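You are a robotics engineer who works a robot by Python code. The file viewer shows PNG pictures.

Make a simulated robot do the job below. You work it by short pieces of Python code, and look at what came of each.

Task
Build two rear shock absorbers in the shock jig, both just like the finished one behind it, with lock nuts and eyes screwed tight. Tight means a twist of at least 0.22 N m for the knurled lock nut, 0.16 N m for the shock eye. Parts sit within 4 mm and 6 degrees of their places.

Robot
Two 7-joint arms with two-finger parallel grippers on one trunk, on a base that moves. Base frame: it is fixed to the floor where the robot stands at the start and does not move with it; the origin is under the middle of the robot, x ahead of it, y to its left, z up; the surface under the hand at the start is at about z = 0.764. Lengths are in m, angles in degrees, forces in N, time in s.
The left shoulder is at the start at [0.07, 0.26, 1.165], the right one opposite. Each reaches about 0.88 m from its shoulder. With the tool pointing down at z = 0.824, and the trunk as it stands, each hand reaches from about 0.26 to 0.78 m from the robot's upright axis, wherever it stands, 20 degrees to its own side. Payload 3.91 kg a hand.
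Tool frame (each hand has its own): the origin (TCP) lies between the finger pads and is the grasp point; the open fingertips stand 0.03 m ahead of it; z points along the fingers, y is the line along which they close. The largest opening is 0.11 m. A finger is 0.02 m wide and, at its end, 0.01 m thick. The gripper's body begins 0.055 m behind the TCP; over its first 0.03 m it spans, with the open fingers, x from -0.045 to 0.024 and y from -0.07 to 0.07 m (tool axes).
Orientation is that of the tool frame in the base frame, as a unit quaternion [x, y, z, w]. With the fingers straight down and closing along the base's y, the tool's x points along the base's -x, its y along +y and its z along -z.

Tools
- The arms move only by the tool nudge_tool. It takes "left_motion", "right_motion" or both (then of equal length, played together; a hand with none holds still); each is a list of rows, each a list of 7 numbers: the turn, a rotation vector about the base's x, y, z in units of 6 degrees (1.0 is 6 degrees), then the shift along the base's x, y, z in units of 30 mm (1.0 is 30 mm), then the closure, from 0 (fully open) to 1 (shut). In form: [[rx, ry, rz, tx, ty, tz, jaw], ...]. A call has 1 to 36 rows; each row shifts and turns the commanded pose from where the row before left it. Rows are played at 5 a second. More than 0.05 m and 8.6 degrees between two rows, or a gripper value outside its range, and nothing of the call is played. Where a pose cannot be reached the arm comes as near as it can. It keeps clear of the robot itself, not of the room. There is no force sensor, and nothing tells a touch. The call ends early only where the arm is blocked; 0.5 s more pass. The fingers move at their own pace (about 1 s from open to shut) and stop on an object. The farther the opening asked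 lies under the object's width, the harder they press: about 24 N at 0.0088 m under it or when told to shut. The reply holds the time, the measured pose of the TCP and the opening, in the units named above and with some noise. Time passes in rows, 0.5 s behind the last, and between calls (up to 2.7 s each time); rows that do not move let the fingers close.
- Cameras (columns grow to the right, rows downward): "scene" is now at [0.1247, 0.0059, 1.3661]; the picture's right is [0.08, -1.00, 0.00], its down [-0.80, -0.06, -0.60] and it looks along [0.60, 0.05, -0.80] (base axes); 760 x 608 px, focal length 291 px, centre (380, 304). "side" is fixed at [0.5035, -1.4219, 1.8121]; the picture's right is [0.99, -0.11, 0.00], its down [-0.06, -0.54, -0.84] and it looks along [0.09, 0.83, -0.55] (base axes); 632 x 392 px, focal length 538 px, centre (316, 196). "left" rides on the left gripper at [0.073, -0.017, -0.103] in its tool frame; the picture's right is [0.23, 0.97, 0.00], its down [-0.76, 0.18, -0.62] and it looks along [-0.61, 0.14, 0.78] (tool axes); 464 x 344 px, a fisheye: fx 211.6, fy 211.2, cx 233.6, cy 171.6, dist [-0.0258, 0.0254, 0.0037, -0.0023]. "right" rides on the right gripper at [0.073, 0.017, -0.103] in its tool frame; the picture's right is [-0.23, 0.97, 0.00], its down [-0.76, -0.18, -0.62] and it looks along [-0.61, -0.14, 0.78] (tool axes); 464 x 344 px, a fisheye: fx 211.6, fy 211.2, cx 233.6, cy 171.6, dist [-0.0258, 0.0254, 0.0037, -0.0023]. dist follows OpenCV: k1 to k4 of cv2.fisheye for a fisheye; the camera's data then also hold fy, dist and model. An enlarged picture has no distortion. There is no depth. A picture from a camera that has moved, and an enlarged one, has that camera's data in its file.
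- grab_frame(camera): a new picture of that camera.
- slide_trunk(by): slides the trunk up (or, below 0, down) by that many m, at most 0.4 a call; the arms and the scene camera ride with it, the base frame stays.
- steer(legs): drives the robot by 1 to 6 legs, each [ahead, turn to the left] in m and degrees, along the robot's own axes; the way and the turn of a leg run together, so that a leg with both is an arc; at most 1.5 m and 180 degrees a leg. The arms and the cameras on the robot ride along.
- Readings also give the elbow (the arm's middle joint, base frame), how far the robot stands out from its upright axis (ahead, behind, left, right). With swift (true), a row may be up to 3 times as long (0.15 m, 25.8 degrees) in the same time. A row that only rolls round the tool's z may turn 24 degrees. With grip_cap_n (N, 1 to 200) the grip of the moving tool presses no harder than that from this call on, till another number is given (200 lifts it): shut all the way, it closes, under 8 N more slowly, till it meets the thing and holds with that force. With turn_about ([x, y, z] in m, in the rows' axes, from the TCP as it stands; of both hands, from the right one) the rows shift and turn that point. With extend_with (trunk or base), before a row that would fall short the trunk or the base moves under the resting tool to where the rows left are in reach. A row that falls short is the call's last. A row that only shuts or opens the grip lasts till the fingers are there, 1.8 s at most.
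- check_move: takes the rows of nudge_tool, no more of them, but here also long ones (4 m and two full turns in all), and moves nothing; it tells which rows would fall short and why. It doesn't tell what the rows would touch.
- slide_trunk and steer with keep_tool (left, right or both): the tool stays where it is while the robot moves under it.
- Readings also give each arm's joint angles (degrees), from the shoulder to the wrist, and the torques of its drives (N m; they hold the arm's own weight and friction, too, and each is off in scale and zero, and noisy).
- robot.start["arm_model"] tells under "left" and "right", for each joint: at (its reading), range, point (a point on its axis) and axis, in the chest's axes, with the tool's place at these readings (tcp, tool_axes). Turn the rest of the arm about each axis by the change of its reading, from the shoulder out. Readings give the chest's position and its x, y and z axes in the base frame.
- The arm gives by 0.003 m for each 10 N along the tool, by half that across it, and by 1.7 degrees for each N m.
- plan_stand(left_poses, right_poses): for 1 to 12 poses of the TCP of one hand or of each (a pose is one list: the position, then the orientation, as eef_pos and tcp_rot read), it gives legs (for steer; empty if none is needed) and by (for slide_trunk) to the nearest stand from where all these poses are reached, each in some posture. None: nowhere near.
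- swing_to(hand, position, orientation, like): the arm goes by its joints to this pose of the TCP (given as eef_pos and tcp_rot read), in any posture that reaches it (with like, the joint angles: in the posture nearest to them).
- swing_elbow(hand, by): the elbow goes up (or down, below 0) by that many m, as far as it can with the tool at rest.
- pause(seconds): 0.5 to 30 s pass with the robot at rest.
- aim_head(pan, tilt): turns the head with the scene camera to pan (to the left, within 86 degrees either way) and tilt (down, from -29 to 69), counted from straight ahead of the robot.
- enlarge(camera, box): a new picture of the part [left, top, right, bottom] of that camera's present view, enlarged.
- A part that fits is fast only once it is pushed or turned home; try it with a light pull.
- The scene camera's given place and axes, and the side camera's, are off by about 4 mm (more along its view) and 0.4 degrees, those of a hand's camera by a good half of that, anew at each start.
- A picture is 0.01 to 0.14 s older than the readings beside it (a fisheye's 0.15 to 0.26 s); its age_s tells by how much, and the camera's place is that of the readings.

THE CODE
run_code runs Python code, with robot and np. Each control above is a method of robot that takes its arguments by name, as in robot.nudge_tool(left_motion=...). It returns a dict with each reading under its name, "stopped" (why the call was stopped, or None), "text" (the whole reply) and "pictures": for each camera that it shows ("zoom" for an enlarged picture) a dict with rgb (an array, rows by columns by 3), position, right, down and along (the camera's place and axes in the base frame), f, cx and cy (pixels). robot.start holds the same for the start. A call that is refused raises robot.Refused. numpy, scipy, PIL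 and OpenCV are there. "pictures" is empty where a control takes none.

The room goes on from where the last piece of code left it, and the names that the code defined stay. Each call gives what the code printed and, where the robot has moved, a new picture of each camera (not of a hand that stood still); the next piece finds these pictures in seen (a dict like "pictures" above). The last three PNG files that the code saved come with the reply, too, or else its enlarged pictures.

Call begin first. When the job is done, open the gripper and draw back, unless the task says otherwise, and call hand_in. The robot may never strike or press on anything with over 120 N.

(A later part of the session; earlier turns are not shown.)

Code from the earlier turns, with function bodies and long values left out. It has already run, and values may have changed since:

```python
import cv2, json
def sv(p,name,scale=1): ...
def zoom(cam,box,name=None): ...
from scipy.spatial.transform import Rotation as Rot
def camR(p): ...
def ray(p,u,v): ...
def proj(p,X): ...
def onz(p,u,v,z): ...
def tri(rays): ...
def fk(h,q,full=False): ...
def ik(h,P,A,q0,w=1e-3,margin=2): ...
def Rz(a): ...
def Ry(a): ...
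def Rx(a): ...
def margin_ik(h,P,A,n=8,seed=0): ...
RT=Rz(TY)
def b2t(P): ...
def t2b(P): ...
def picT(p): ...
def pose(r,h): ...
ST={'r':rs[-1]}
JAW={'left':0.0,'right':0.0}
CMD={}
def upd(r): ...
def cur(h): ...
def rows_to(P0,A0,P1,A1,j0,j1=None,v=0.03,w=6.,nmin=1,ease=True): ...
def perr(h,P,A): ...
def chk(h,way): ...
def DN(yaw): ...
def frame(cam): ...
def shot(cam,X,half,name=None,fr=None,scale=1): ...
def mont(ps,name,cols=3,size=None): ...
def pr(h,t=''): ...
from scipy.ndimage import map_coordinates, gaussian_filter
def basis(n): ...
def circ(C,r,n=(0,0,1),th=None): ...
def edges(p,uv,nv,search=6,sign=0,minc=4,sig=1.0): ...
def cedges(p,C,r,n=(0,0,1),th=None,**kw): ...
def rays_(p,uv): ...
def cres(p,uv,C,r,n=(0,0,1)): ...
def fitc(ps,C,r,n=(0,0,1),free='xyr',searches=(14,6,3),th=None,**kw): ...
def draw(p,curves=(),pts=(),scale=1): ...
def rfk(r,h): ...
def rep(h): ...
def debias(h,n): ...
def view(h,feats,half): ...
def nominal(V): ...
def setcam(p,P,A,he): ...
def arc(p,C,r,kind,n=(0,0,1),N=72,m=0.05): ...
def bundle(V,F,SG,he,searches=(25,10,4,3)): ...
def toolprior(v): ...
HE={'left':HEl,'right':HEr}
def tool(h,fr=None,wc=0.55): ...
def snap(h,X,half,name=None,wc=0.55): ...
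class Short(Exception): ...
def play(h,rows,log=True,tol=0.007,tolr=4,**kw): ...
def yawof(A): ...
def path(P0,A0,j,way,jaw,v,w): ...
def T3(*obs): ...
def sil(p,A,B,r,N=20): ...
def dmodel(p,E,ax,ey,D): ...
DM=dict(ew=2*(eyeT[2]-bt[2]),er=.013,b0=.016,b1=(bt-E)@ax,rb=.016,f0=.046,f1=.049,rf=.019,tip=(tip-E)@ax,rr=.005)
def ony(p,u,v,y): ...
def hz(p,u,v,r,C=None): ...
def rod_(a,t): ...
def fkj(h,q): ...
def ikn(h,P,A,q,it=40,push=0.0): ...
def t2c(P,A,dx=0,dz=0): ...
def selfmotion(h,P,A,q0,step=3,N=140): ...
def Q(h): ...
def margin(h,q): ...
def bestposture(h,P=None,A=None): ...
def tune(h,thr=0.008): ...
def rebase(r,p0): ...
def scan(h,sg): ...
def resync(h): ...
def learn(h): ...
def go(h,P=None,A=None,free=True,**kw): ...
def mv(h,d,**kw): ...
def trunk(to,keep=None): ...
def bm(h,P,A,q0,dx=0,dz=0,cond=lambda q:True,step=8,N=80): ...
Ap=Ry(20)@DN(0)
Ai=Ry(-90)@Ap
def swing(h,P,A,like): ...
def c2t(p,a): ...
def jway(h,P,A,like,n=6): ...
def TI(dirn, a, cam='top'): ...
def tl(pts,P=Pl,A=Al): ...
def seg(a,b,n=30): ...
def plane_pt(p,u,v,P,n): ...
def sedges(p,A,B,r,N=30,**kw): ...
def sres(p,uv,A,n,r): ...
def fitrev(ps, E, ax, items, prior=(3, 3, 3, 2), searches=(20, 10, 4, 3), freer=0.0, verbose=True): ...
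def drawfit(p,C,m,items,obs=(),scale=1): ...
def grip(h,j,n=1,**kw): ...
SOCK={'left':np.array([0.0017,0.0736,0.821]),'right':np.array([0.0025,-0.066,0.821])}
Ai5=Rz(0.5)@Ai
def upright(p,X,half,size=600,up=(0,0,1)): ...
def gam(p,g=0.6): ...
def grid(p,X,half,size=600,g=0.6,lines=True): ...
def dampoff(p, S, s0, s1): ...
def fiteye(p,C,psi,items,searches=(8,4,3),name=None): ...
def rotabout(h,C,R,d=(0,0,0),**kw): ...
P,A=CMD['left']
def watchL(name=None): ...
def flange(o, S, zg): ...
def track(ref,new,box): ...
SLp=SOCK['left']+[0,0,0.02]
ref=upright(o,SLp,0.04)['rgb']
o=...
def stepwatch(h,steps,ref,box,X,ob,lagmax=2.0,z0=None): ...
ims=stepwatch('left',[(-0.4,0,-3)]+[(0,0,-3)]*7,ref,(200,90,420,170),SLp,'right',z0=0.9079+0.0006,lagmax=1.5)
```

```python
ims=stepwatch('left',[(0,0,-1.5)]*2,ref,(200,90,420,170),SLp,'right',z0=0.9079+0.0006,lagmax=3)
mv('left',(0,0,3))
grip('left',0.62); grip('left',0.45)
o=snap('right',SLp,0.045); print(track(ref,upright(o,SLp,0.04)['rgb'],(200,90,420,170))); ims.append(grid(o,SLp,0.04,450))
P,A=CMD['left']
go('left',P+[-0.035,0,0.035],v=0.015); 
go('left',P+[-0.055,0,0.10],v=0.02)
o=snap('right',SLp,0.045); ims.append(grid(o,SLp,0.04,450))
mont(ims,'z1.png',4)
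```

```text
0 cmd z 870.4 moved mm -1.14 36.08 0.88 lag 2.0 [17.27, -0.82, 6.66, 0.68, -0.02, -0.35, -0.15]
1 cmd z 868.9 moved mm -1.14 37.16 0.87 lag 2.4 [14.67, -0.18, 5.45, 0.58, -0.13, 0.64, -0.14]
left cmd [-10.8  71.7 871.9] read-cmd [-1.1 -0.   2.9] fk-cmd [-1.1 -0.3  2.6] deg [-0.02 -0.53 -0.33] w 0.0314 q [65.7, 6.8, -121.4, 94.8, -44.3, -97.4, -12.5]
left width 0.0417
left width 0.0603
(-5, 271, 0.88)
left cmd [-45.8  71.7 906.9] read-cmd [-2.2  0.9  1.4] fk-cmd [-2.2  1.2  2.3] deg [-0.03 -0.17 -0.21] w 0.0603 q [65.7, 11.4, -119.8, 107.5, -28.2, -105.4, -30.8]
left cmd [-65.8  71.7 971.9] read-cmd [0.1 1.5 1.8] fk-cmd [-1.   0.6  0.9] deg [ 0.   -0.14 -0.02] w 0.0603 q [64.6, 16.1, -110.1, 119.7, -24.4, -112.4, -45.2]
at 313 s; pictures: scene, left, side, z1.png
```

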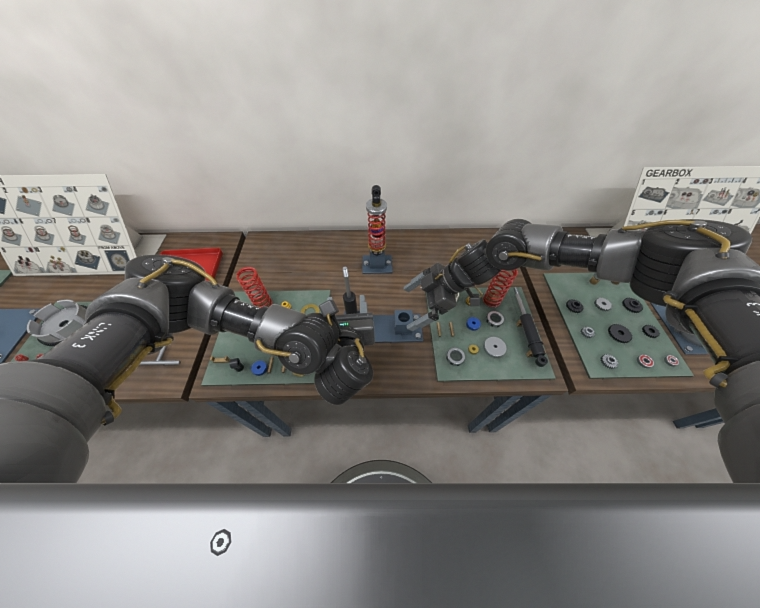

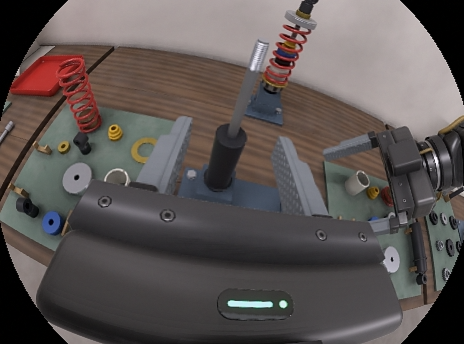

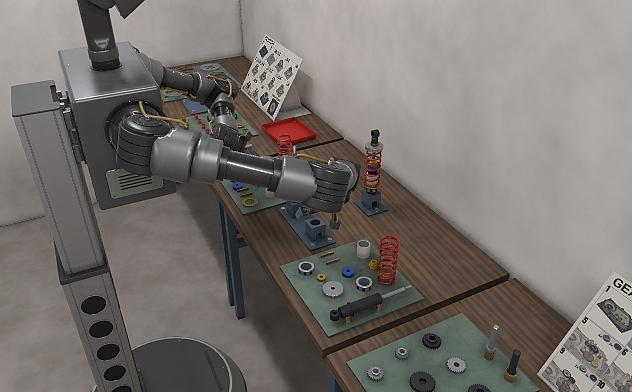

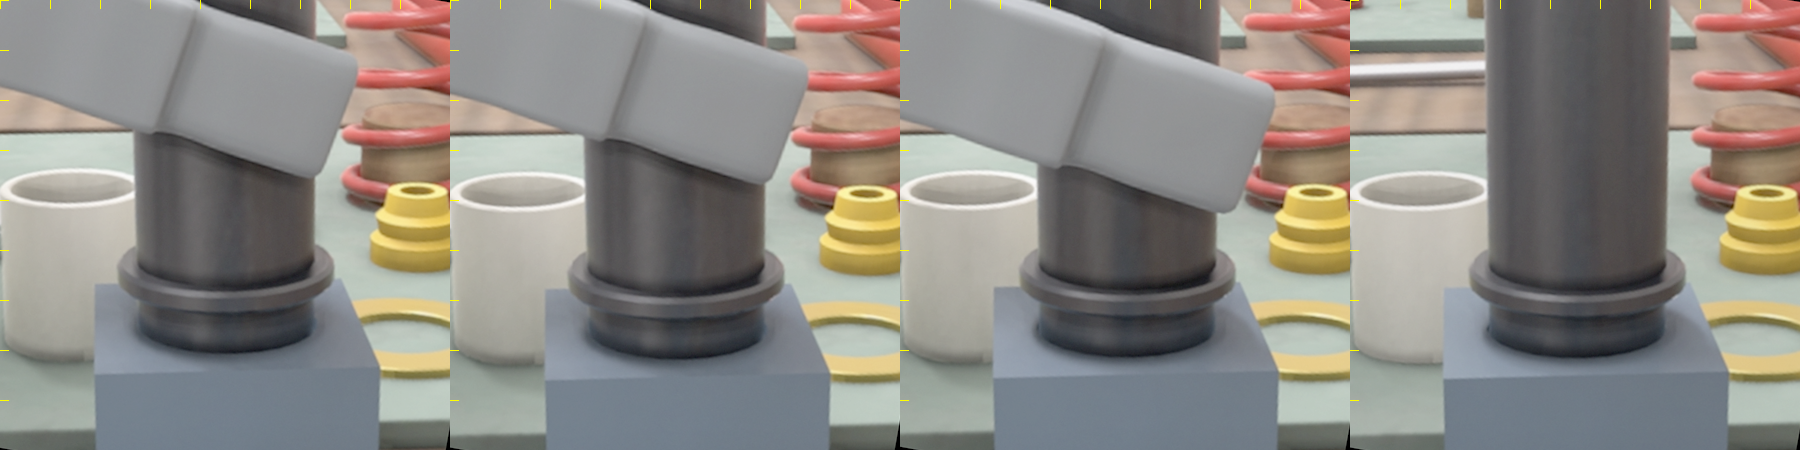

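```python
def boxpts(x,y,z,d=0.008):
    g=[np.linspace(a,b,max(2,int(np.ceil((b-a)/d))+1)) for a,b in (x,y,z)]; M=np.stack(np.meshgrid(*g,indexing='ij'),-1)
    k=np.ones(M.shape[:3],bool); k[1:-1,1:-1,1:-1]=False; return M[k]
def cylpts(r,z0,z1,d=0.01): return np.concatenate([circ((0,0,z),r,th=np.linspace(0,2*np.pi,24,endpoint=False)) for z in np.arange(z0,z1+1e-6,d)])
def gpts(h,w):
    c=HE[h][0]+HE[h][1][:,2]*(-0.015); F=[]
    for s in (1,-1):
        F+=[boxpts((-.01,.01),sorted((s*w/2,s*(w/2+.010))),(0.008,.03),.004),boxpts((-.01,.01),sorted((s*w/2,s*(w/2+.015))),(-.055,.008),.005)]
    return dict(finger=np.concatenate(F),body=np.r_[boxpts((-.024,.024),(-.07,.07),(-.105,-.055),.005),boxpts((-.045,-.024),(-.035,.035),(-.10,-.058),.005)],
                cam=boxpts((-.013,.013),(-.013,.013),(-.013,.013),.005)@HE[h][1].T+c,wrist=np.r_[cylpts(.036,-.15,-.105),cylpts(.05,-.23,-.15)])
OB={'fin':(0.255,0.002,0.035,1.06),'rodL':(0.002,0.074,0.005,1.025),'bodyL':(0.002,0.074,0.016,0.922),'sockL':(0.002,0.074,0.034,0.821),'sockR':(0.0025,-0.066,0.034,0.821),
    'springL':(0.095,0.354,0.027,0.915),'springR':(0.093,-0.350,0.027,0.915),'sleeveL':(-0.0294,0.2156,0.0195,0.810),'sleeveR':(0.0888,-0.2164,0.0195,0.810),
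    'eye1':(0.027,0.325,0.016,0.816),'eye2':(-0.116,0.371,0.016,0.816),'capL':(-0.0336,0.3042,0.029,0.781),'capR':(-0.0699,-0.314,0.029,0.781),'blueL':(-0.119,0.316,0.019,0.781),'blueR':(0.0045,-0.2702,0.019,0.781),
    'bumpL':(0.076,0.279,0.0125,0.792),'bumpR':(0.087,-0.280,0.0125,0.792),'nutL':(0.017,0.374,0.0125,0.779),'nutR':(-0.076,-0.254,0.0125,0.779),'r1':(0.0181,-0.3353,0.0235,0.784),'r2':(-0.0969,-0.2017,0.0235,0.784),
    'w1':(0.0576,0.2059,0.028,0.7715),'w2':(-0.113,0.2082,0.028,0.7715),'vL1':(0.0,0.423,0.024,0.795),'vL2':(-0.092,0.423,0.024,0.795),'vR1':(0.0,-0.43,0.024,0.795),'vR2':(-0.09,-0.43,0.024,0.795),'table':(0,0,5,0.768)}
def clear(h,way,w=None,skip=(),start=None,show=4,held=None):
    w=0.11*(1-JAW[h]) if w is None else w; Gp=gpts(h,w); P0,A0=start or CMD[h]; res={}
    if held is not None: Gp['held']=held
    poses=[(P0,A0)]; P,A=P0,A0
    for q in path(P0,A0,0,way,None,0.008,3):
        P=P+RT.T@np.array(q[3:6])*0.03; A=Rot.from_rotvec(RT.T@np.radians(np.array(q[:3])*6)).as_matrix()@A; poses.append((P,A))
    for P,A in poses:
        for g,pts in Gp.items():
            X=pts@A.T+P
            for n,(x,y,r,zt) in OB.items():
                if n in skip: continue
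                dr=np.hypot(X[:,0]-x,X[:,1]-y)-r; dz=X[:,2]-zt; d=np.where((dr<0)&(dz<0),np.maximum(dr,dz),np.hypot(np.maximum(dr,0),np.maximum(dz,0))).min()
                if d<res.get((g,n),9): res[(g,n)]=d
    s=sorted(res.items(),key=lambda x:x[1]); print('clear:',', '.join('%s-%s %.0f'%(k[0],k[1],v*1000) for k,v in s[:show])); return s[0][1]
way=[((-0.066,0.11,0.99),None)]
print(chk('left',way)); clear('left',way)
way=jway('left',(-0.07,0.22,1.08),DN(0),[110,30,-118,115,-62,10,-5]); print(chk('left',way)); clear('left',way); print([w[0].round(3) for w in way])
```

```text
every row is in reach
clear: finger-rodL 29, finger-bodyL 46, body-rodL 104, body-bodyL 121
every row is in reach
clear: finger-rodL 0, finger-bodyL 27, body-rodL 35, cam-rodL 84
[array([-0.034,  0.055,  0.975]), array([-0.018,  0.057,  0.978]), array([-0.013,  0.08 ,  0.985]), array([-0.02 ,  0.121,  1.001]), array([-0.038,  0.171,  1.033]), array([-0.07,  0.22,  1.08])]
at 313 s; pictures: scene, side
```

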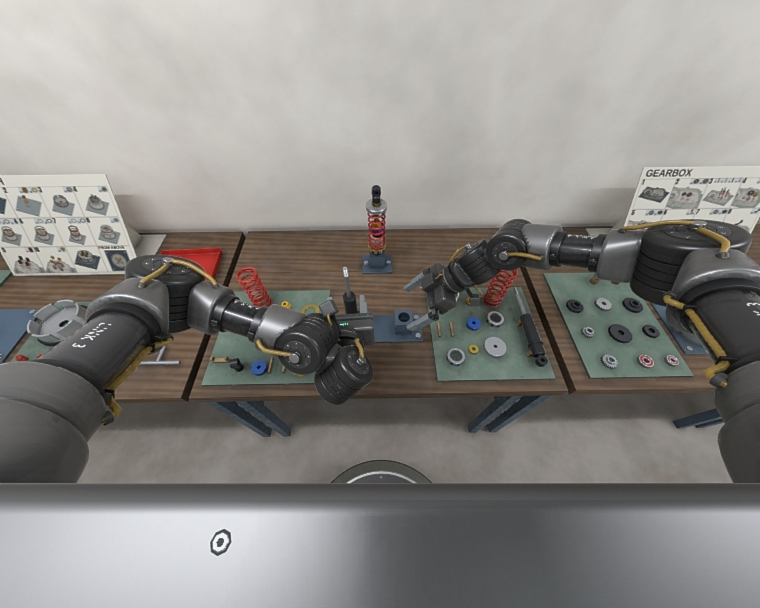

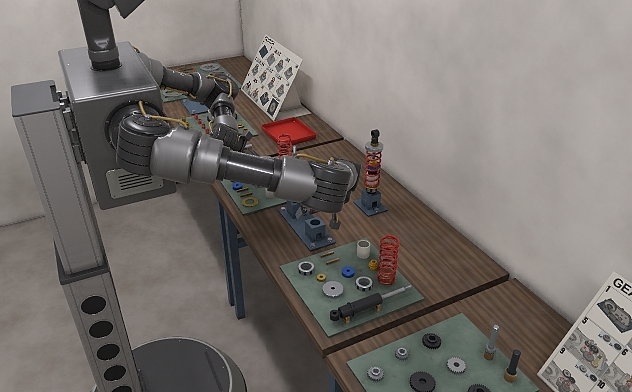

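```python
way2=[(np.array([-0.068,y,z]),w[1]) for w,y,z in zip(way,(0.075,0.09,0.11,0.14,0.18,0.22),(0.975,0.978,0.985,1.0,1.03,1.06))]
t=chk('left',way2); print(t); c=clear('left',way2)
if 'every' in t and c>0.015: go('left',*way2[-1],via=way2[:-1],w=5)
```

```text
left hand would fall short: row 3 (row 3: the arm can't take that pose from this posture; short by 0.019 m and 12.0 degrees; another posture of the arm reaches the last pose; with extend_with the robot looks for a place from which the rows are in reach)
clear: finger-rodL 39, finger-bodyL 46, body-rodL 94, cam-rodL 118
at 313 s; pictures: scene, side
```

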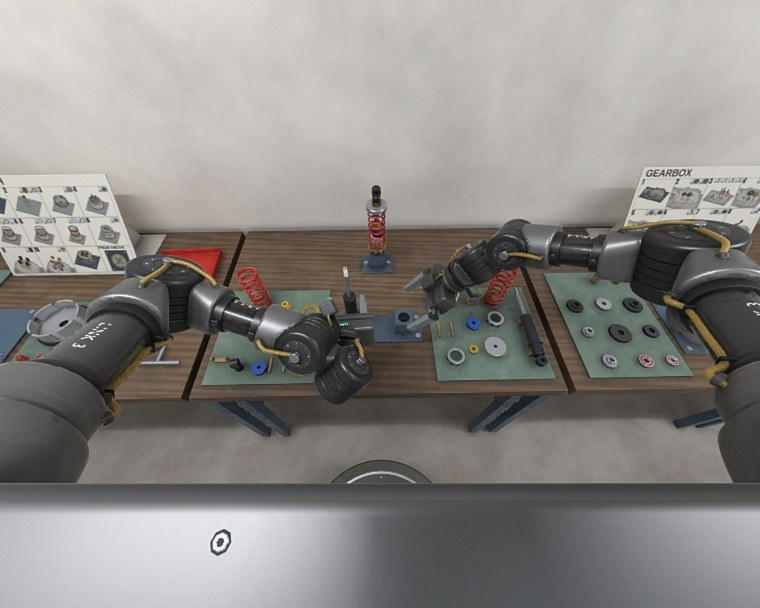

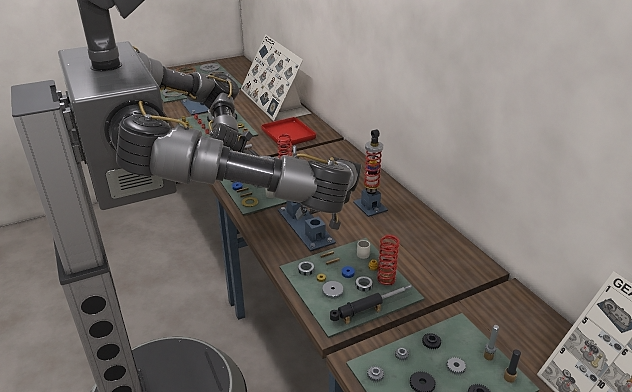

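```python
trunk(1.41)
way=jway('left',(-0.07,0.22,1.18),DN(0),[110,30,-118,115,-62,10,-5]); t=chk('left',way); print(t); c=clear('left',way)
if 'every' in t and c>0.015: go('left',*way[-1],via=way[:-1],w=5)
def safego(h,way,minc=0.012,skip=(),held=None,jaw=None,**kw):
    way=[(CMD[h][0] if p is None and i==0 else p,a) for i,(p,a) in enumerate(way)]
    w=max(0.11*(1-JAW[h]),ST['r'][h+'_grip_width'],0 if jaw is None else 0.11*(1-jaw))
    c=clear(h,way,w=w,skip=skip,held=held,show=3)
    rows=path(*CMD[h],JAW[h],way,None,0.05,10); t=robot.check_move(**{h+'_motion':[[float(x) for x in q] for q in rows]})['text'] if len(rows)<=36 else chk(h,way)
    if 'every' not in t or c<minc: print('NOT MOVED',t); raise Short()
    return go(h,*way[-1],via=way[:-1],jaw=jaw,**kw)
safego('right',[((-0.02,-0.30,1.06),DN(-30)),((-0.03,-0.40,1.0),DN(0))])
trunk(1.21,'both')
```

```text
chest [-0.549   0.0033  1.41  ] None [-0.0654  0.0714  1.0838] [-0.0008 -0.0937  1.002 ]
every row is in reach
clear: finger-rodL 33, body-rodL 100, finger-bodyL 135, wrist-rodL 154
left cmd [ -70.  220. 1180.] read-cmd [0.  1.5 0.9] fk-cmd [-2.   0.4  0.3] deg [-0.11  0.02  0.09] w 0.0603 q [110.5, 31.7, -114.0, 116.4, -70.9, 10.0, -6.2]
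clear: finger-springR 102, finger-rodL 145, finger-bodyL 148
right cmd [ -30. -400. 1000.] read-cmd [ 0.9  0.9 -1.4] fk-cmd [ 1.2  2.5 -0.5] deg [ 0.09 -0.13 -0.27] w 0.1102 q [91.7, 43.0, -126.3, 87.8, -54.8, 2.5, -45.6]
chest [-0.5485  0.004   1.2123] None [-0.0703  0.221   1.1809] [-0.0289 -0.3984  0.9996]
at 330 s; pictures: scene, right, left, side
```

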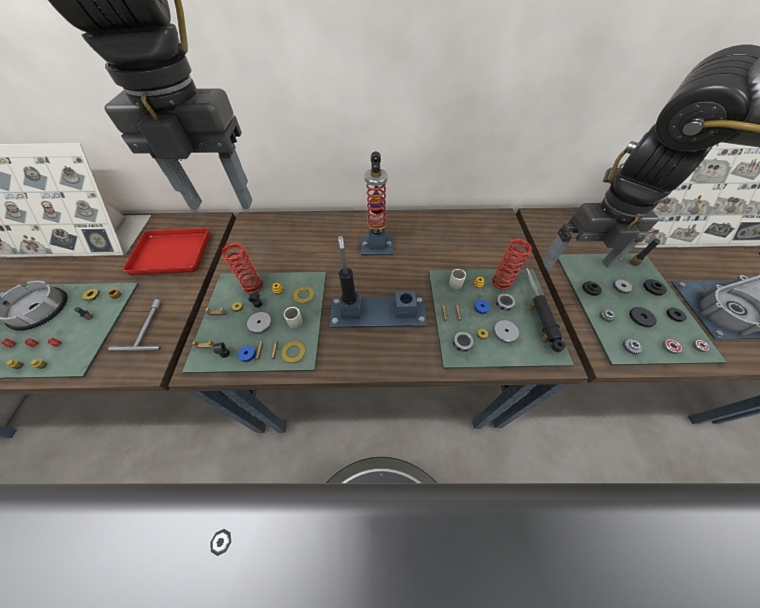

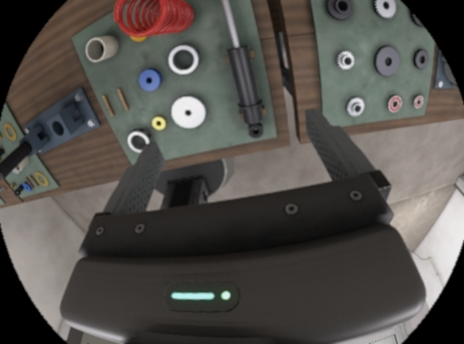

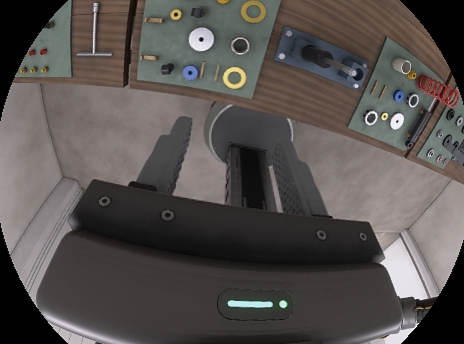

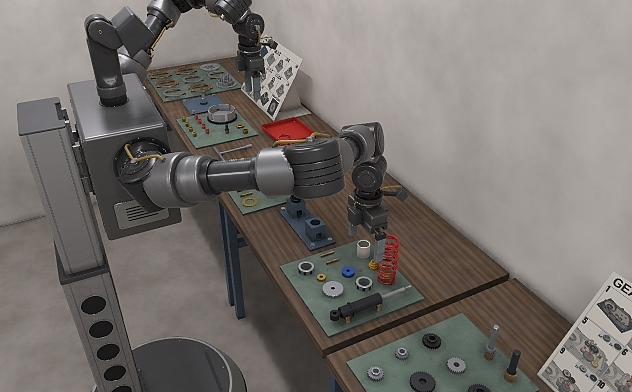

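```python
go('left',(-0.07,0.24,1.05),DN(0))
go('right',(-0.06,-0.425,0.93),DN(0),jaw=0.5)
q1=snap('right',(-0.10,-0.428,0.79),0.04); q2=snap('right',(-0.02,-0.428,0.79),0.05)
go('right',(-0.0326,-0.426,0.875),Ap)
q3=snap('right',(-0.07,-0.428,0.79),0.06); q4=snap('right',(0.02,-0.428,0.79),0.04)
E_R=np.array([-0.113,-0.429,0.792])
mont([draw(p,dmodel(p,E_R,np.array([1.,0,0]),np.array([0,0,1.]),DM)) for p in (q1,q2,q3,q4)],'z1.png',4)
```

```text
left cmd [ -70.  240. 1050.] read-cmd [-0.7  1.5 -0.1] fk-cmd [-0.4  0.5 -0.6] deg [-0.11  0.02  0.09] w 0.0603 q [124.9, 32.4, -122.0, 117.1, -66.3, 20.4, -8.1]
right cmd [ -60. -425.  930.] read-cmd [-0.2  2.4 -0.4] fk-cmd [ 0.4  2.1 -2. ] deg [ 0.   -0.    0.43] w 0.0556 q [107.9, 52.7, -123.0, 102.0, -69.6, 6.7, -43.9]
right cmd [ -32.6 -426.   875. ] read-cmd [-0.6 -0.4 -0.4] fk-cmd [-0.4  0.4 -0.7] deg [-0.    0.15  0.07] w 0.0556 q [97.0, 33.9, -130.0, 68.3, -76.3, 28.9, -61.1]
at 335 s; pictures: scene, right, left, side, z1.png
```

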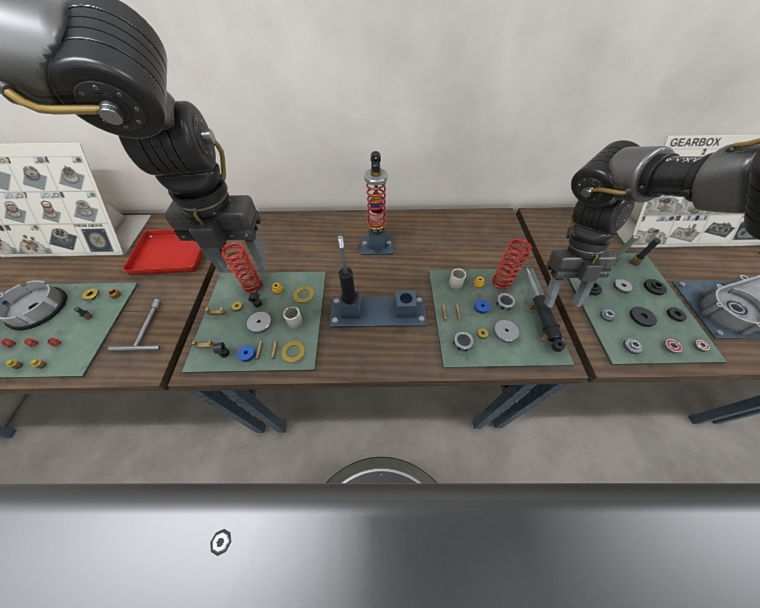

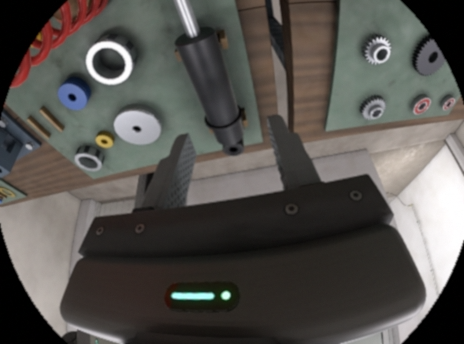

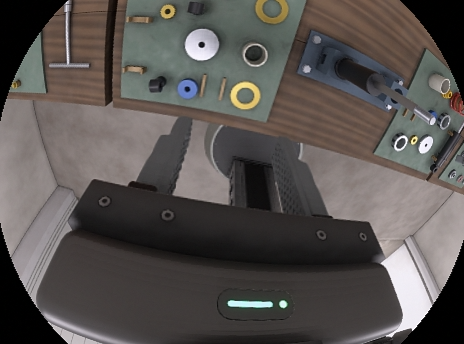

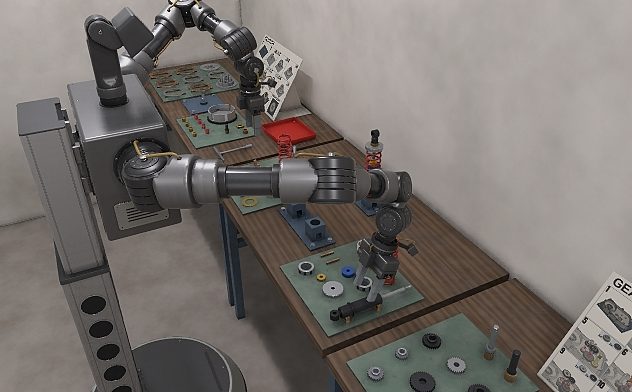

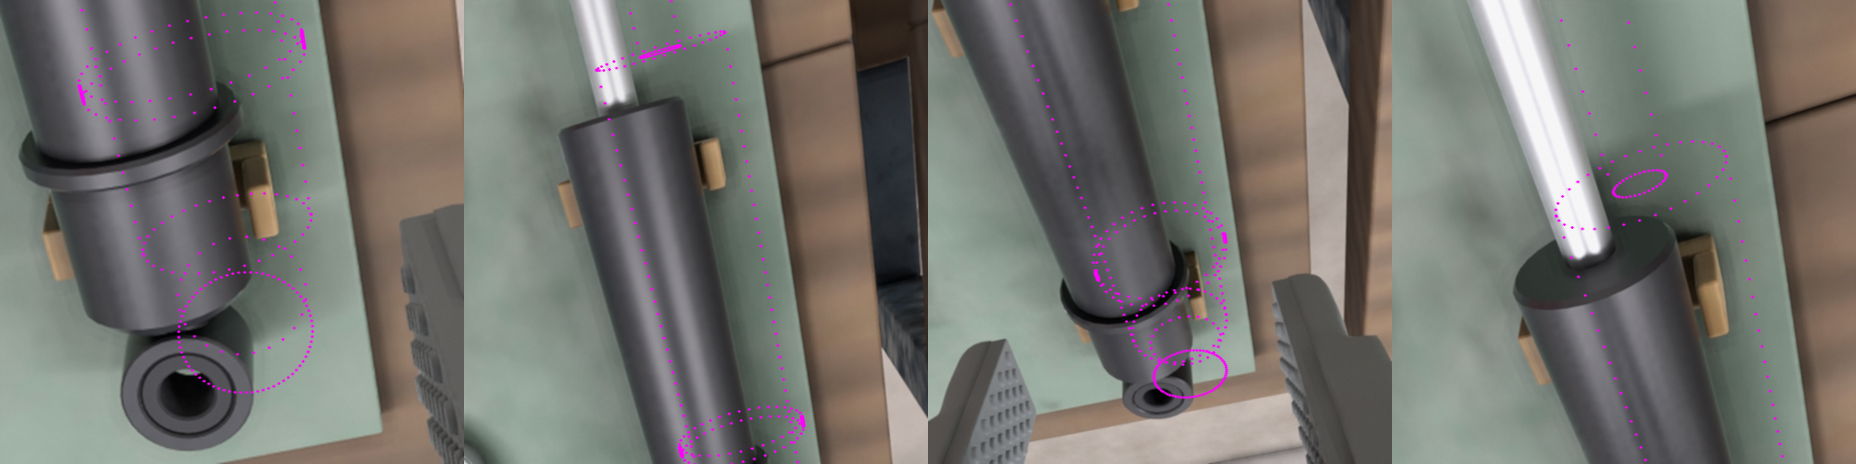

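```python
e0=onz(q1,187,394,0.801); print(e0)
Cc,m,obs=fitrev([q1],e0,(0,0,1),[('circ',0,.0124,'far',1),('circ',0,.005,'near',1)],prior=(2,2,1,5),searches=(6,3),freer=.3)
IT=[('sil',-0.03,0.045,.01565,1),('sil',0.058,0.11,.0049,-1),('circ',0.053,.0152,'far',1)]
G=np.array([e0[0]+0.0845,e0[1],0.792])
C,m,obs=fitrev([q3,q4],G,(1,0,0),IT,prior=(3,1,3,1),freer=0.2)
mont([drawfit(p,C,m,IT,obs,1.2) for p in (q3,q4)],'z1.png')
```

```text
[-0.1221 -0.416   0.801 ]
fit [-122.05 -416.03  801.19] axis [0.0116 0.0352 0.9993] dr [0.19 0.27] n 71 inl 0.92
fit [ -36.06 -416.38  791.73] axis [ 0.9999 -0.0052  0.0106] dr [-0.03 -0.03 -0.07] n 133 inl 0.92
at 335 s; pictures: z1.png
```

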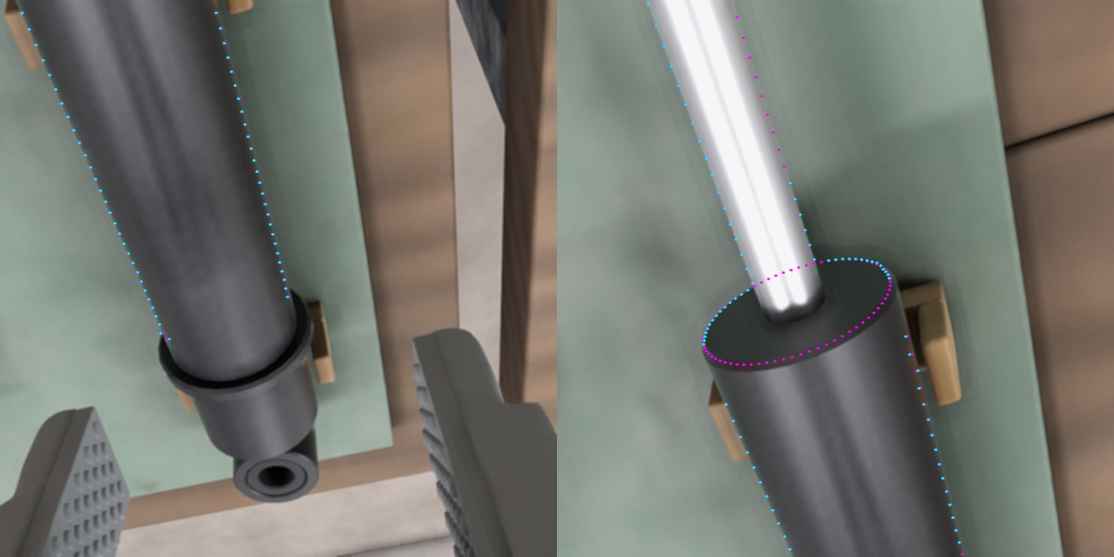

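```python
OB['vR1']=(0.0,-0.416,0.024,0.795); OB['vR2']=(-0.092,-0.416,0.024,0.795)
G=np.array([-0.037,-0.4164,0.792]); Apk=Rz(-0.1)@Ap; Pg=G-0.013*Apk[:,2]
safego('right',[(Pg+[0,0,0.05],Apk)])
safego('right',[(Pg,Apk)],minc=0.003,v=0.015)
pa=snap('right',G+[0.02,0,0],0.06)
grip('right',0.65); grip('right',1.0,2); rep('right')
pb=snap('right',G+[0.02,0,0],0.06)
go('right',Pg+[0,0,0.04],v=0.012)
pc=snap('right',G+[0.02,0,0.04],0.06)
mont([pa,pb,pc],'z1.png')
```

```text
clear: finger-vR1 34, finger-vR2 42, body-springR 48
right cmd [ -32.6 -416.4  854.2] read-cmd [ 0.8  0.2 -1.2] fk-cmd [ 0.4 -0.2 -1.7] deg [-0.06  0.14 -0.19] w 0.0556 q [94.2, 32.9, -129.2, 67.1, -74.5, 28.0, -59.5]
clear: finger-table 5, finger-vR1 13, finger-vR2 24
right cmd [ -32.6 -416.4  804.2] read-cmd [ 1.6 -0.3 -0.2] fk-cmd [ 0.3 -0.4 -0.5] deg [-0.08  0.15 -0.3 ] w 0.0556 q [88.1, 30.7, -129.8, 61.2, -70.5, 27.7, -60.7]
right width 0.0379
right width 0.0314
right cmd [ -32.2 -416.5  804.2] read-cmd [ 1.7 -0.1 -0.5] fk-cmd [ 0.1  0.2 -1.2] deg [-0.05  0.11 -0.13] w 0.0314 q [88.0, 30.5, -129.9, 61.0, -70.5, 27.8, -60.8]
right cmd [ -32.6 -416.4  844.2] read-cmd [ 1.5 -0.7  0.4] fk-cmd [ 0.5 -0.6  0.2] deg [-0.11 -0.1  -0.23] w 0.0314 q [93.5, 32.4, -130.5, 66.8, -72.7, 28.4, -58.9]
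at 341 s; pictures: scene, right, side, z1.png
```

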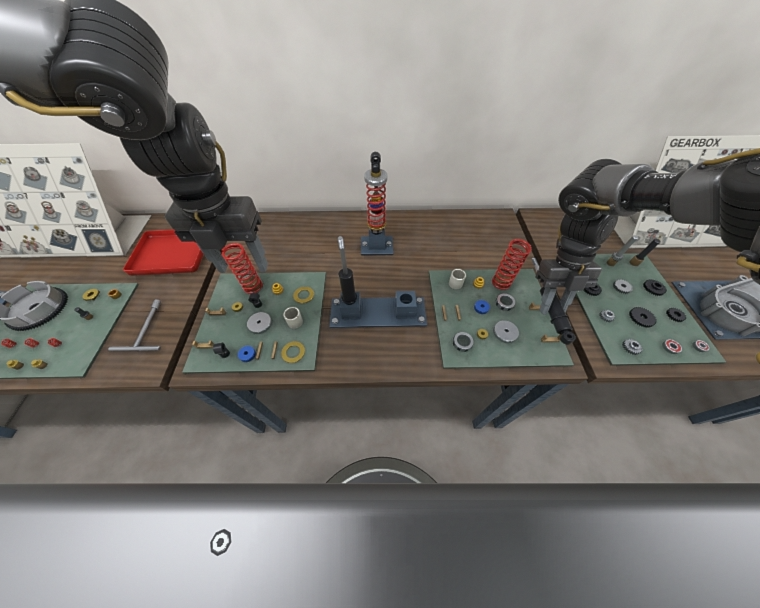

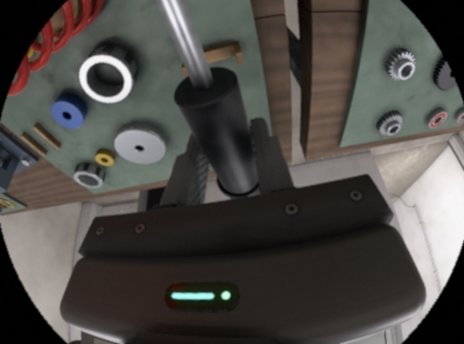

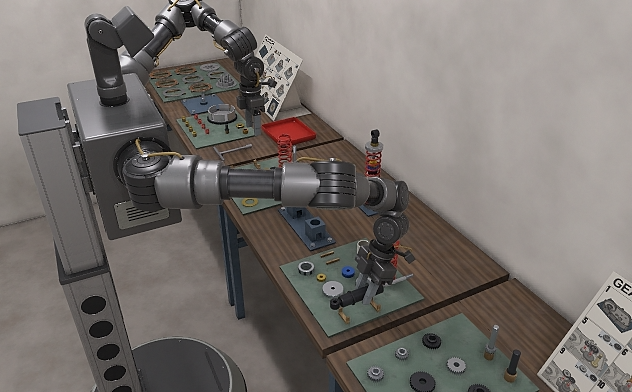

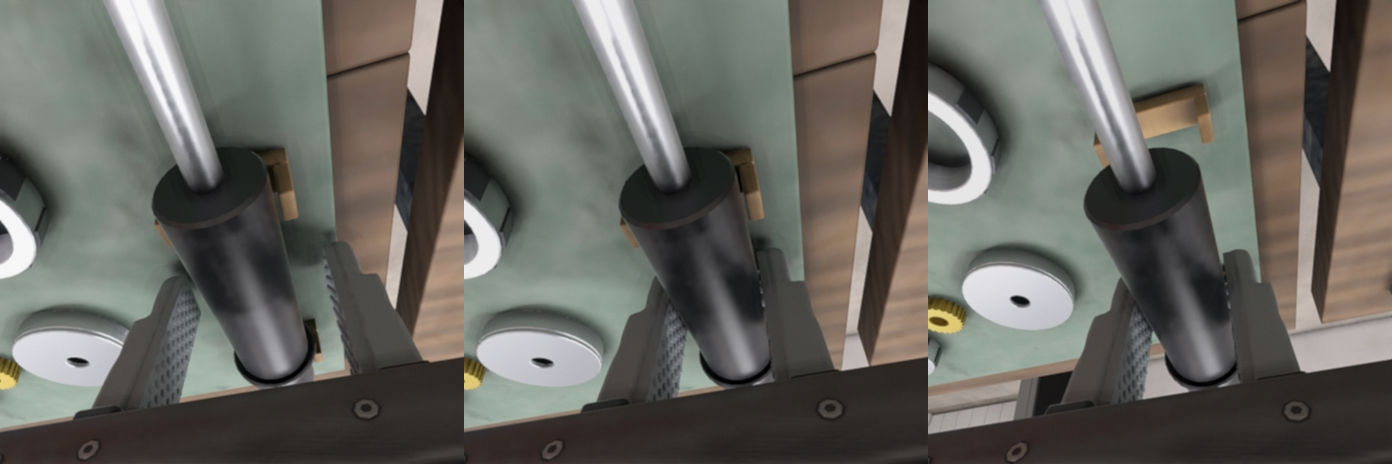

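```python
HD=(np.r_[cylpts(.019,-.098,.053),cylpts(.005,.053,.156)]@basis((1,0,0))[0:3].__class__(basis((1,0,0))) if False else None)
_a,_b,_n=basis((1,0,0)); HD=(np.r_[cylpts(.019,-.098,.053),cylpts(.005,.053,.156)]@np.array([_a,_b,_n])+G-Pg)@Apk
safego('right',[(Pg+[0,0,0.08],None),(Pg+[-0.01,0,0.18],DN(0)),((-0.03,-0.33,1.02),DN(0))],held=HD,v=0.025,w=4)
trunk(1.30,'both')
safego('right',[((0.0,-0.12,1.03),DN(0))],held=HD,v=0.025)
way=jway('right',(0,-0.085,1.0),Ai,[71,17,-110,111,-38,-98,-34]); print([w[0].round(3) for w in way])
safego('right',way,held=HD,v=0.02,w=4)
safego('right',[(SOCK['right']+[0,0,0.106]-0.013*Ai5[:,2],Ai5)],held=HD,minc=0.004,v=0.02)
```

```text
clear: held-vR1 18, held-vR2 18, finger-vR1 22
right cmd [ -30. -330. 1020.] read-cmd [ 0.2 -0.2  0.2] fk-cmd [-0.9 -0.8  2.6] deg [0.18 0.32 0.09] w 0.0314 q [117.0, 40.0, -119.9, 102.9, -73.8, 17.5, -31.0]
chest [-0.5489  0.0029  1.2973] None [-0.0689  0.2402  1.0486] [-0.0317 -0.3305  1.0202]
clear: held-springR 102, finger-springR 115, held-fin 126
right cmd [  -0. -120. 1030.] read-cmd [ 3.6  2.  -1.2] fk-cmd [ 2.8  4.  -1.1] deg [-0.36 -0.05  0.09] w 0.0314 q [102.8, 11.2, -114.5, 88.7, -68.6, 12.9, -13.8]
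[array([ 0.019, -0.101,  0.994]), array([ 0.029, -0.081,  0.974]), array([ 0.033, -0.064,  0.967]), array([ 0.03 , -0.057,  0.972]), array([ 0.019, -0.064,  0.984]), array([ 0.   , -0.085,  1.   ])]
clear: held-sockR 42, body-rodL 66, held-fin 92
right cmd [   0.  -85. 1000.] read-cmd [-0.2 -0.5  0.3] fk-cmd [-0.2 -0.4  2.1] deg [-0.09 -0.11  0.18] w 0.0314 q [56.0, 17.2, -79.8, 112.8, -77.3, -101.1, -23.6]
clear: held-sockR 8, held-table 61, body-bodyL 84
right cmd [ -9.7 -66.1 931.4] read-cmd [-1.1 -0.4  0.6] fk-cmd [-0.2  0.2  0.8] deg [-0.12 -0.11 -0.47] w 0.0314 q [64.8, 10.3, -105.9, 102.9, -66.6, -98.9, -8.5]
at 357 s; pictures: scene, right, side
```

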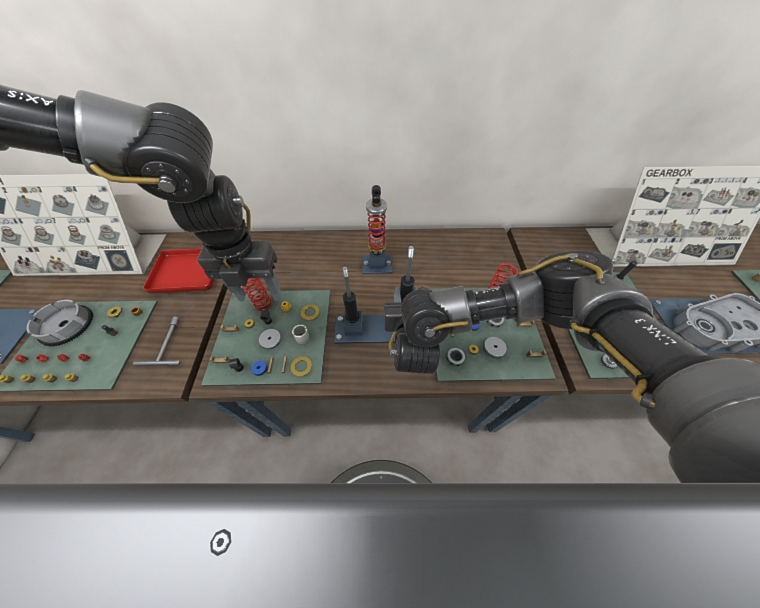

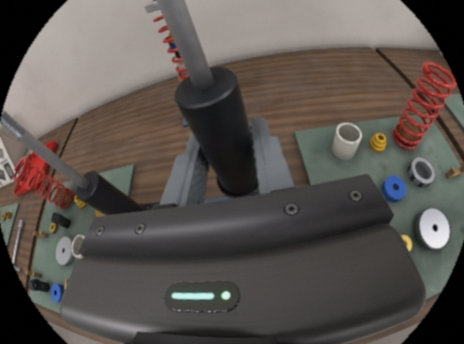

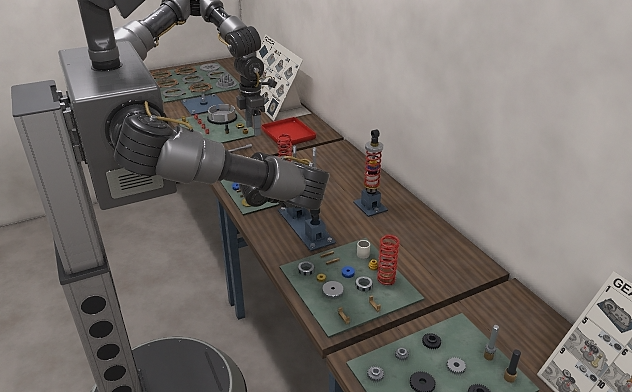

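```python
SRp=SOCK['right']+[0,0,0.02]
OA=((-0.09,0.10,0.88),TI(-60,40,'low'))
safego('left',[((-0.11,0.22,1.0),DN(110)),((-0.11,0.16,0.93),OA[1]),OA])
oa=snap('left',SRp,0.045)
os_=shot('side',SRp,0.05)
dampoff(oa,SOCK['right'],0.036,0.055)
mont([grid(oa,SRp,0.04),grid(os_,SRp,0.04)],'z1.png')
```

```text
clear: finger-bodyL 33, finger-sockL 41, finger-rodL 44
left cmd [-90. 100. 880.] read-cmd [-0.1 -0.3 -0.1] fk-cmd [ 0.2 -1.  -0.4] deg [ 0.17  0.2  -0.29] w 0.0603 q [69.8, 38.4, -112.4, 114.4, -17.5, -29.5, 79.8]
bore [  4.2 -70.3 821. ] right [-0.845 -0.535] offset mm -0.25 lean deg -0.2
at 363 s; pictures: scene, left, side, z1.png
```

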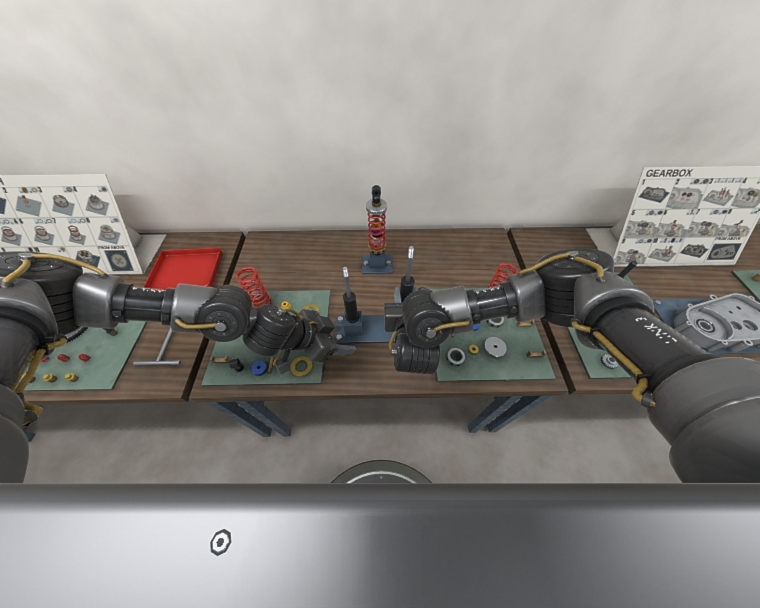

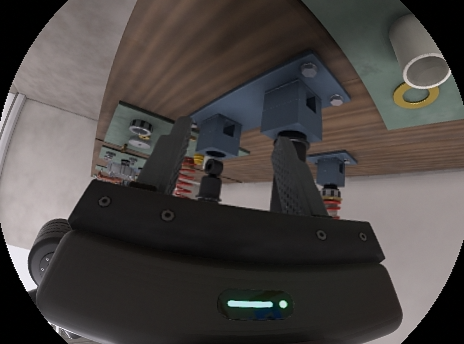

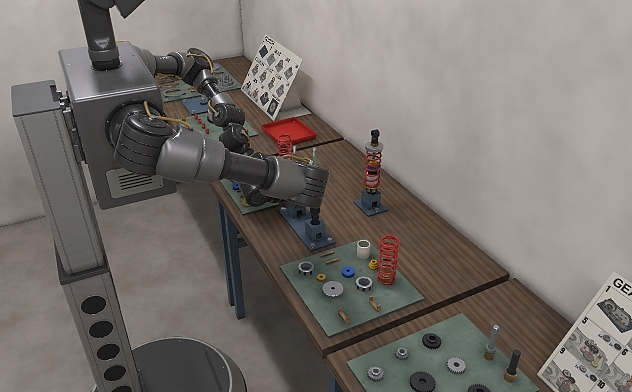

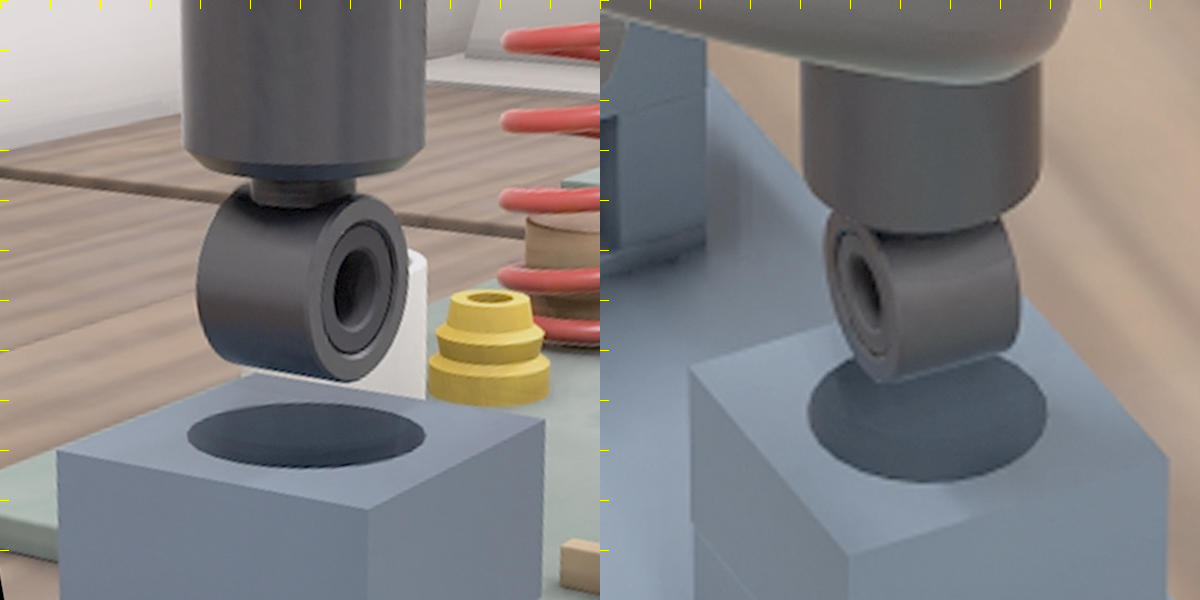

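```python
ua=upright(oa,SRp,0.04)
c0=plane_pt(ua,357,286,np.array([0.0035-0.009,0,0]),np.array([1.,0,0])); print(c0)
for rr in (0.0124,):
    Cc,m,obs=fiteye(oa,c0,0,[('circ',0,rr,'all',0),('circ',0,.0087,'all',0)],searches=(4,3,2.5))
    Cc,m,obs=fiteye(oa,c0,0,[('circ',0,rr,'all',0)],searches=(4,3,2.5))
uv=proj(oa,c0)[0].astype(int)*4
mont([drawfit(gam(oa),Cc,m,[('circ',0,.0124,'all',0),('circ',0,.0087,'all',0)],obs,4)[uv[1]-350:uv[1]+350,uv[0]-350:uv[0]+350]],'z1.png')
```

```text
[-0.0055 -0.0674  0.8436]
fit [ -5.87 -67.05 843.32] axis [ 0.9991 -0.0434  0.0015] dr [0.09 0.16] n 106 inl 0.91
heading -2.49 pitch 0.08
fit [ -5.81 -67.68 843.31] axis [ 0.9996 -0.0251 -0.0145] dr [-0.1] n 53 inl 0.77
heading -1.44 pitch -0.83
at 363 s; pictures: z1.png
```

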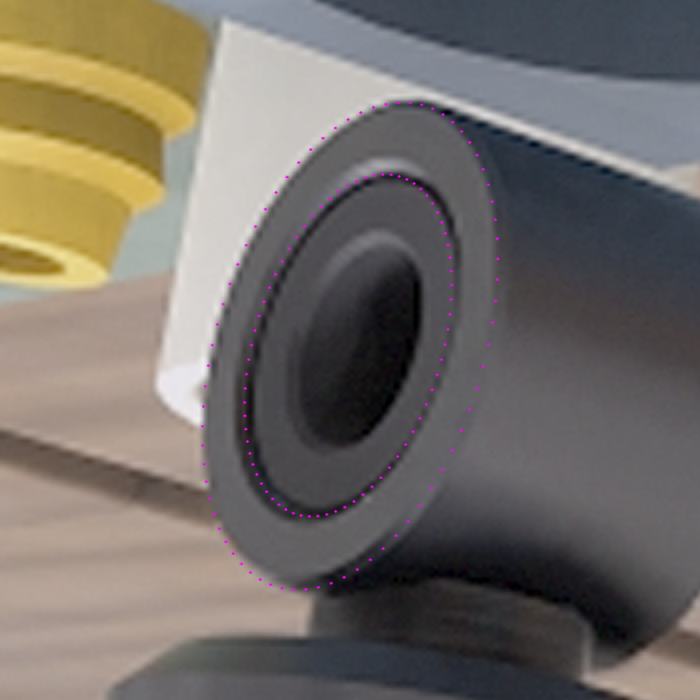

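```python
# overall apparent width of the eye = W*|sin|+D*|cos| gives its heading; calibrate scale on the body
def widths(u,rows,thr=None):
    G=gaussian_filter(u['rgb'].astype(float),(2,0.7,0)); out=[]
    for v,(a,b) in rows:
        pr_=G[v]; g=np.linalg.norm(np.gradient(pr_,axis=0),axis=1)
        def pk(c):
            k=c-6+np.argmax(g[c-6:c+7]); w=np.clip(g[k-3:k+4]-.5*g[k],0,None); return (np.arange(k-3,k+4)*w).sum()/w.sum()
        out.append((pk(a),pk(b)))
    return np.array(out)
us=upright(os_,SRp,0.04)
for u,rows in ((ua,[(120,(183,425)),(295,(197,407)),(270,(198,408))]),(us,[(140,(202,443)),(255,(225,416)),(300,(232,420))])):
    w=widths(u,rows); print(w,w[:,1].max())
    al=SRp-u['position']; az=np.degrees(np.arctan2(al[1],al[0])); print('az',az)
def eyeoutline(u,C,psi,W=0.0178,r=0.0124,ch=0.0005):
    n=Rz(psi)@[1,0,0]; X=np.r_[circ(C+n*(W/2-ch),r,n),circ(C-n*(W/2-ch),r,n),circ(C+n*W/2,r-ch,n),circ(C-n*W/2,r-ch,n)]; uv=proj(u,X); return uv[:,0].max()-uv[:,0].min()
for psi in (-4,-2,0,2,4): print(psi,round(eyeoutline(ua,np.array([0.0035,-0.0675,0.8435]),psi),1),round(eyeoutline(us,np.array([0.0035,-0.0675,0.8435]),psi),1))
```

```text
[[184.27   424.3921]
 [195.659  406.8423]
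 [197.1431 408.2206]] 424.39211535986647
az -57.50374246268632
[[200.8298 440.6977]
 [223.6242 413.9222]
 [230.8397 420.2463]] 440.6976780871658
az 62.9978623573669
-4 212.7 193.0
-2 210.4 196.8
0 207.8 200.3
2 204.9 203.6
4 201.8 206.7
at 363 s; pictures: none, as the robot has not moved
```

```python
P,A=CMD['right']; rotabout('right',P+0.013*A[:,2],Rz(3.3),(0.3,-1.0,-12),v=0.005)
def both():
    oa=snap('left',SRp,0.045); os_=shot('side',SRp,0.05); return oa,os_
oa,os_=both(); dampoff(oa,SOCK['right'],0.024,0.043)
mv('right',(0,0,-10),v=0.004); print(ST['r']['right_joint torques'])
oa2,os2=both(); dampoff(oa2,SOCK['right'],0.014,0.033)
mont([grid(p,SRp,0.04) for p in (oa,os_,oa2,os2)],'z1.png',2)
```

```text
right cmd [ -9.7 -67.9 919.6] read-cmd [-0.3  1.3  0.9] fk-cmd [-0.6  0.8  0.2] deg [-0.04  0.12 -0.21] w 0.0314 q [71.1, 6.8, -118.4, 102.2, -64.6, -94.6, 0.9]
bore [  3.3 -69.8 821. ] right [-0.846 -0.533] offset mm -0.68 lean deg 0.11
right cmd [ -9.7 -67.9 909.6] read-cmd [-0.8 -0.4  0.7] fk-cmd [-0.6  1.2  0.6] deg [ 0.03  0.11 -0.3 ] w 0.0314 q [71.5, 5.2, -121.4, 100.5, -63.8, -94.0, 3.4]
[26.99, -0.83, 8.59, 4.18, 0.12, -1.96, -0.14]
bore [  3.3 -69.6 821. ] right [-0.846 -0.533] offset mm -0.58 lean deg 0.09
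at 366 s; pictures: scene, right, side, z1.png
```

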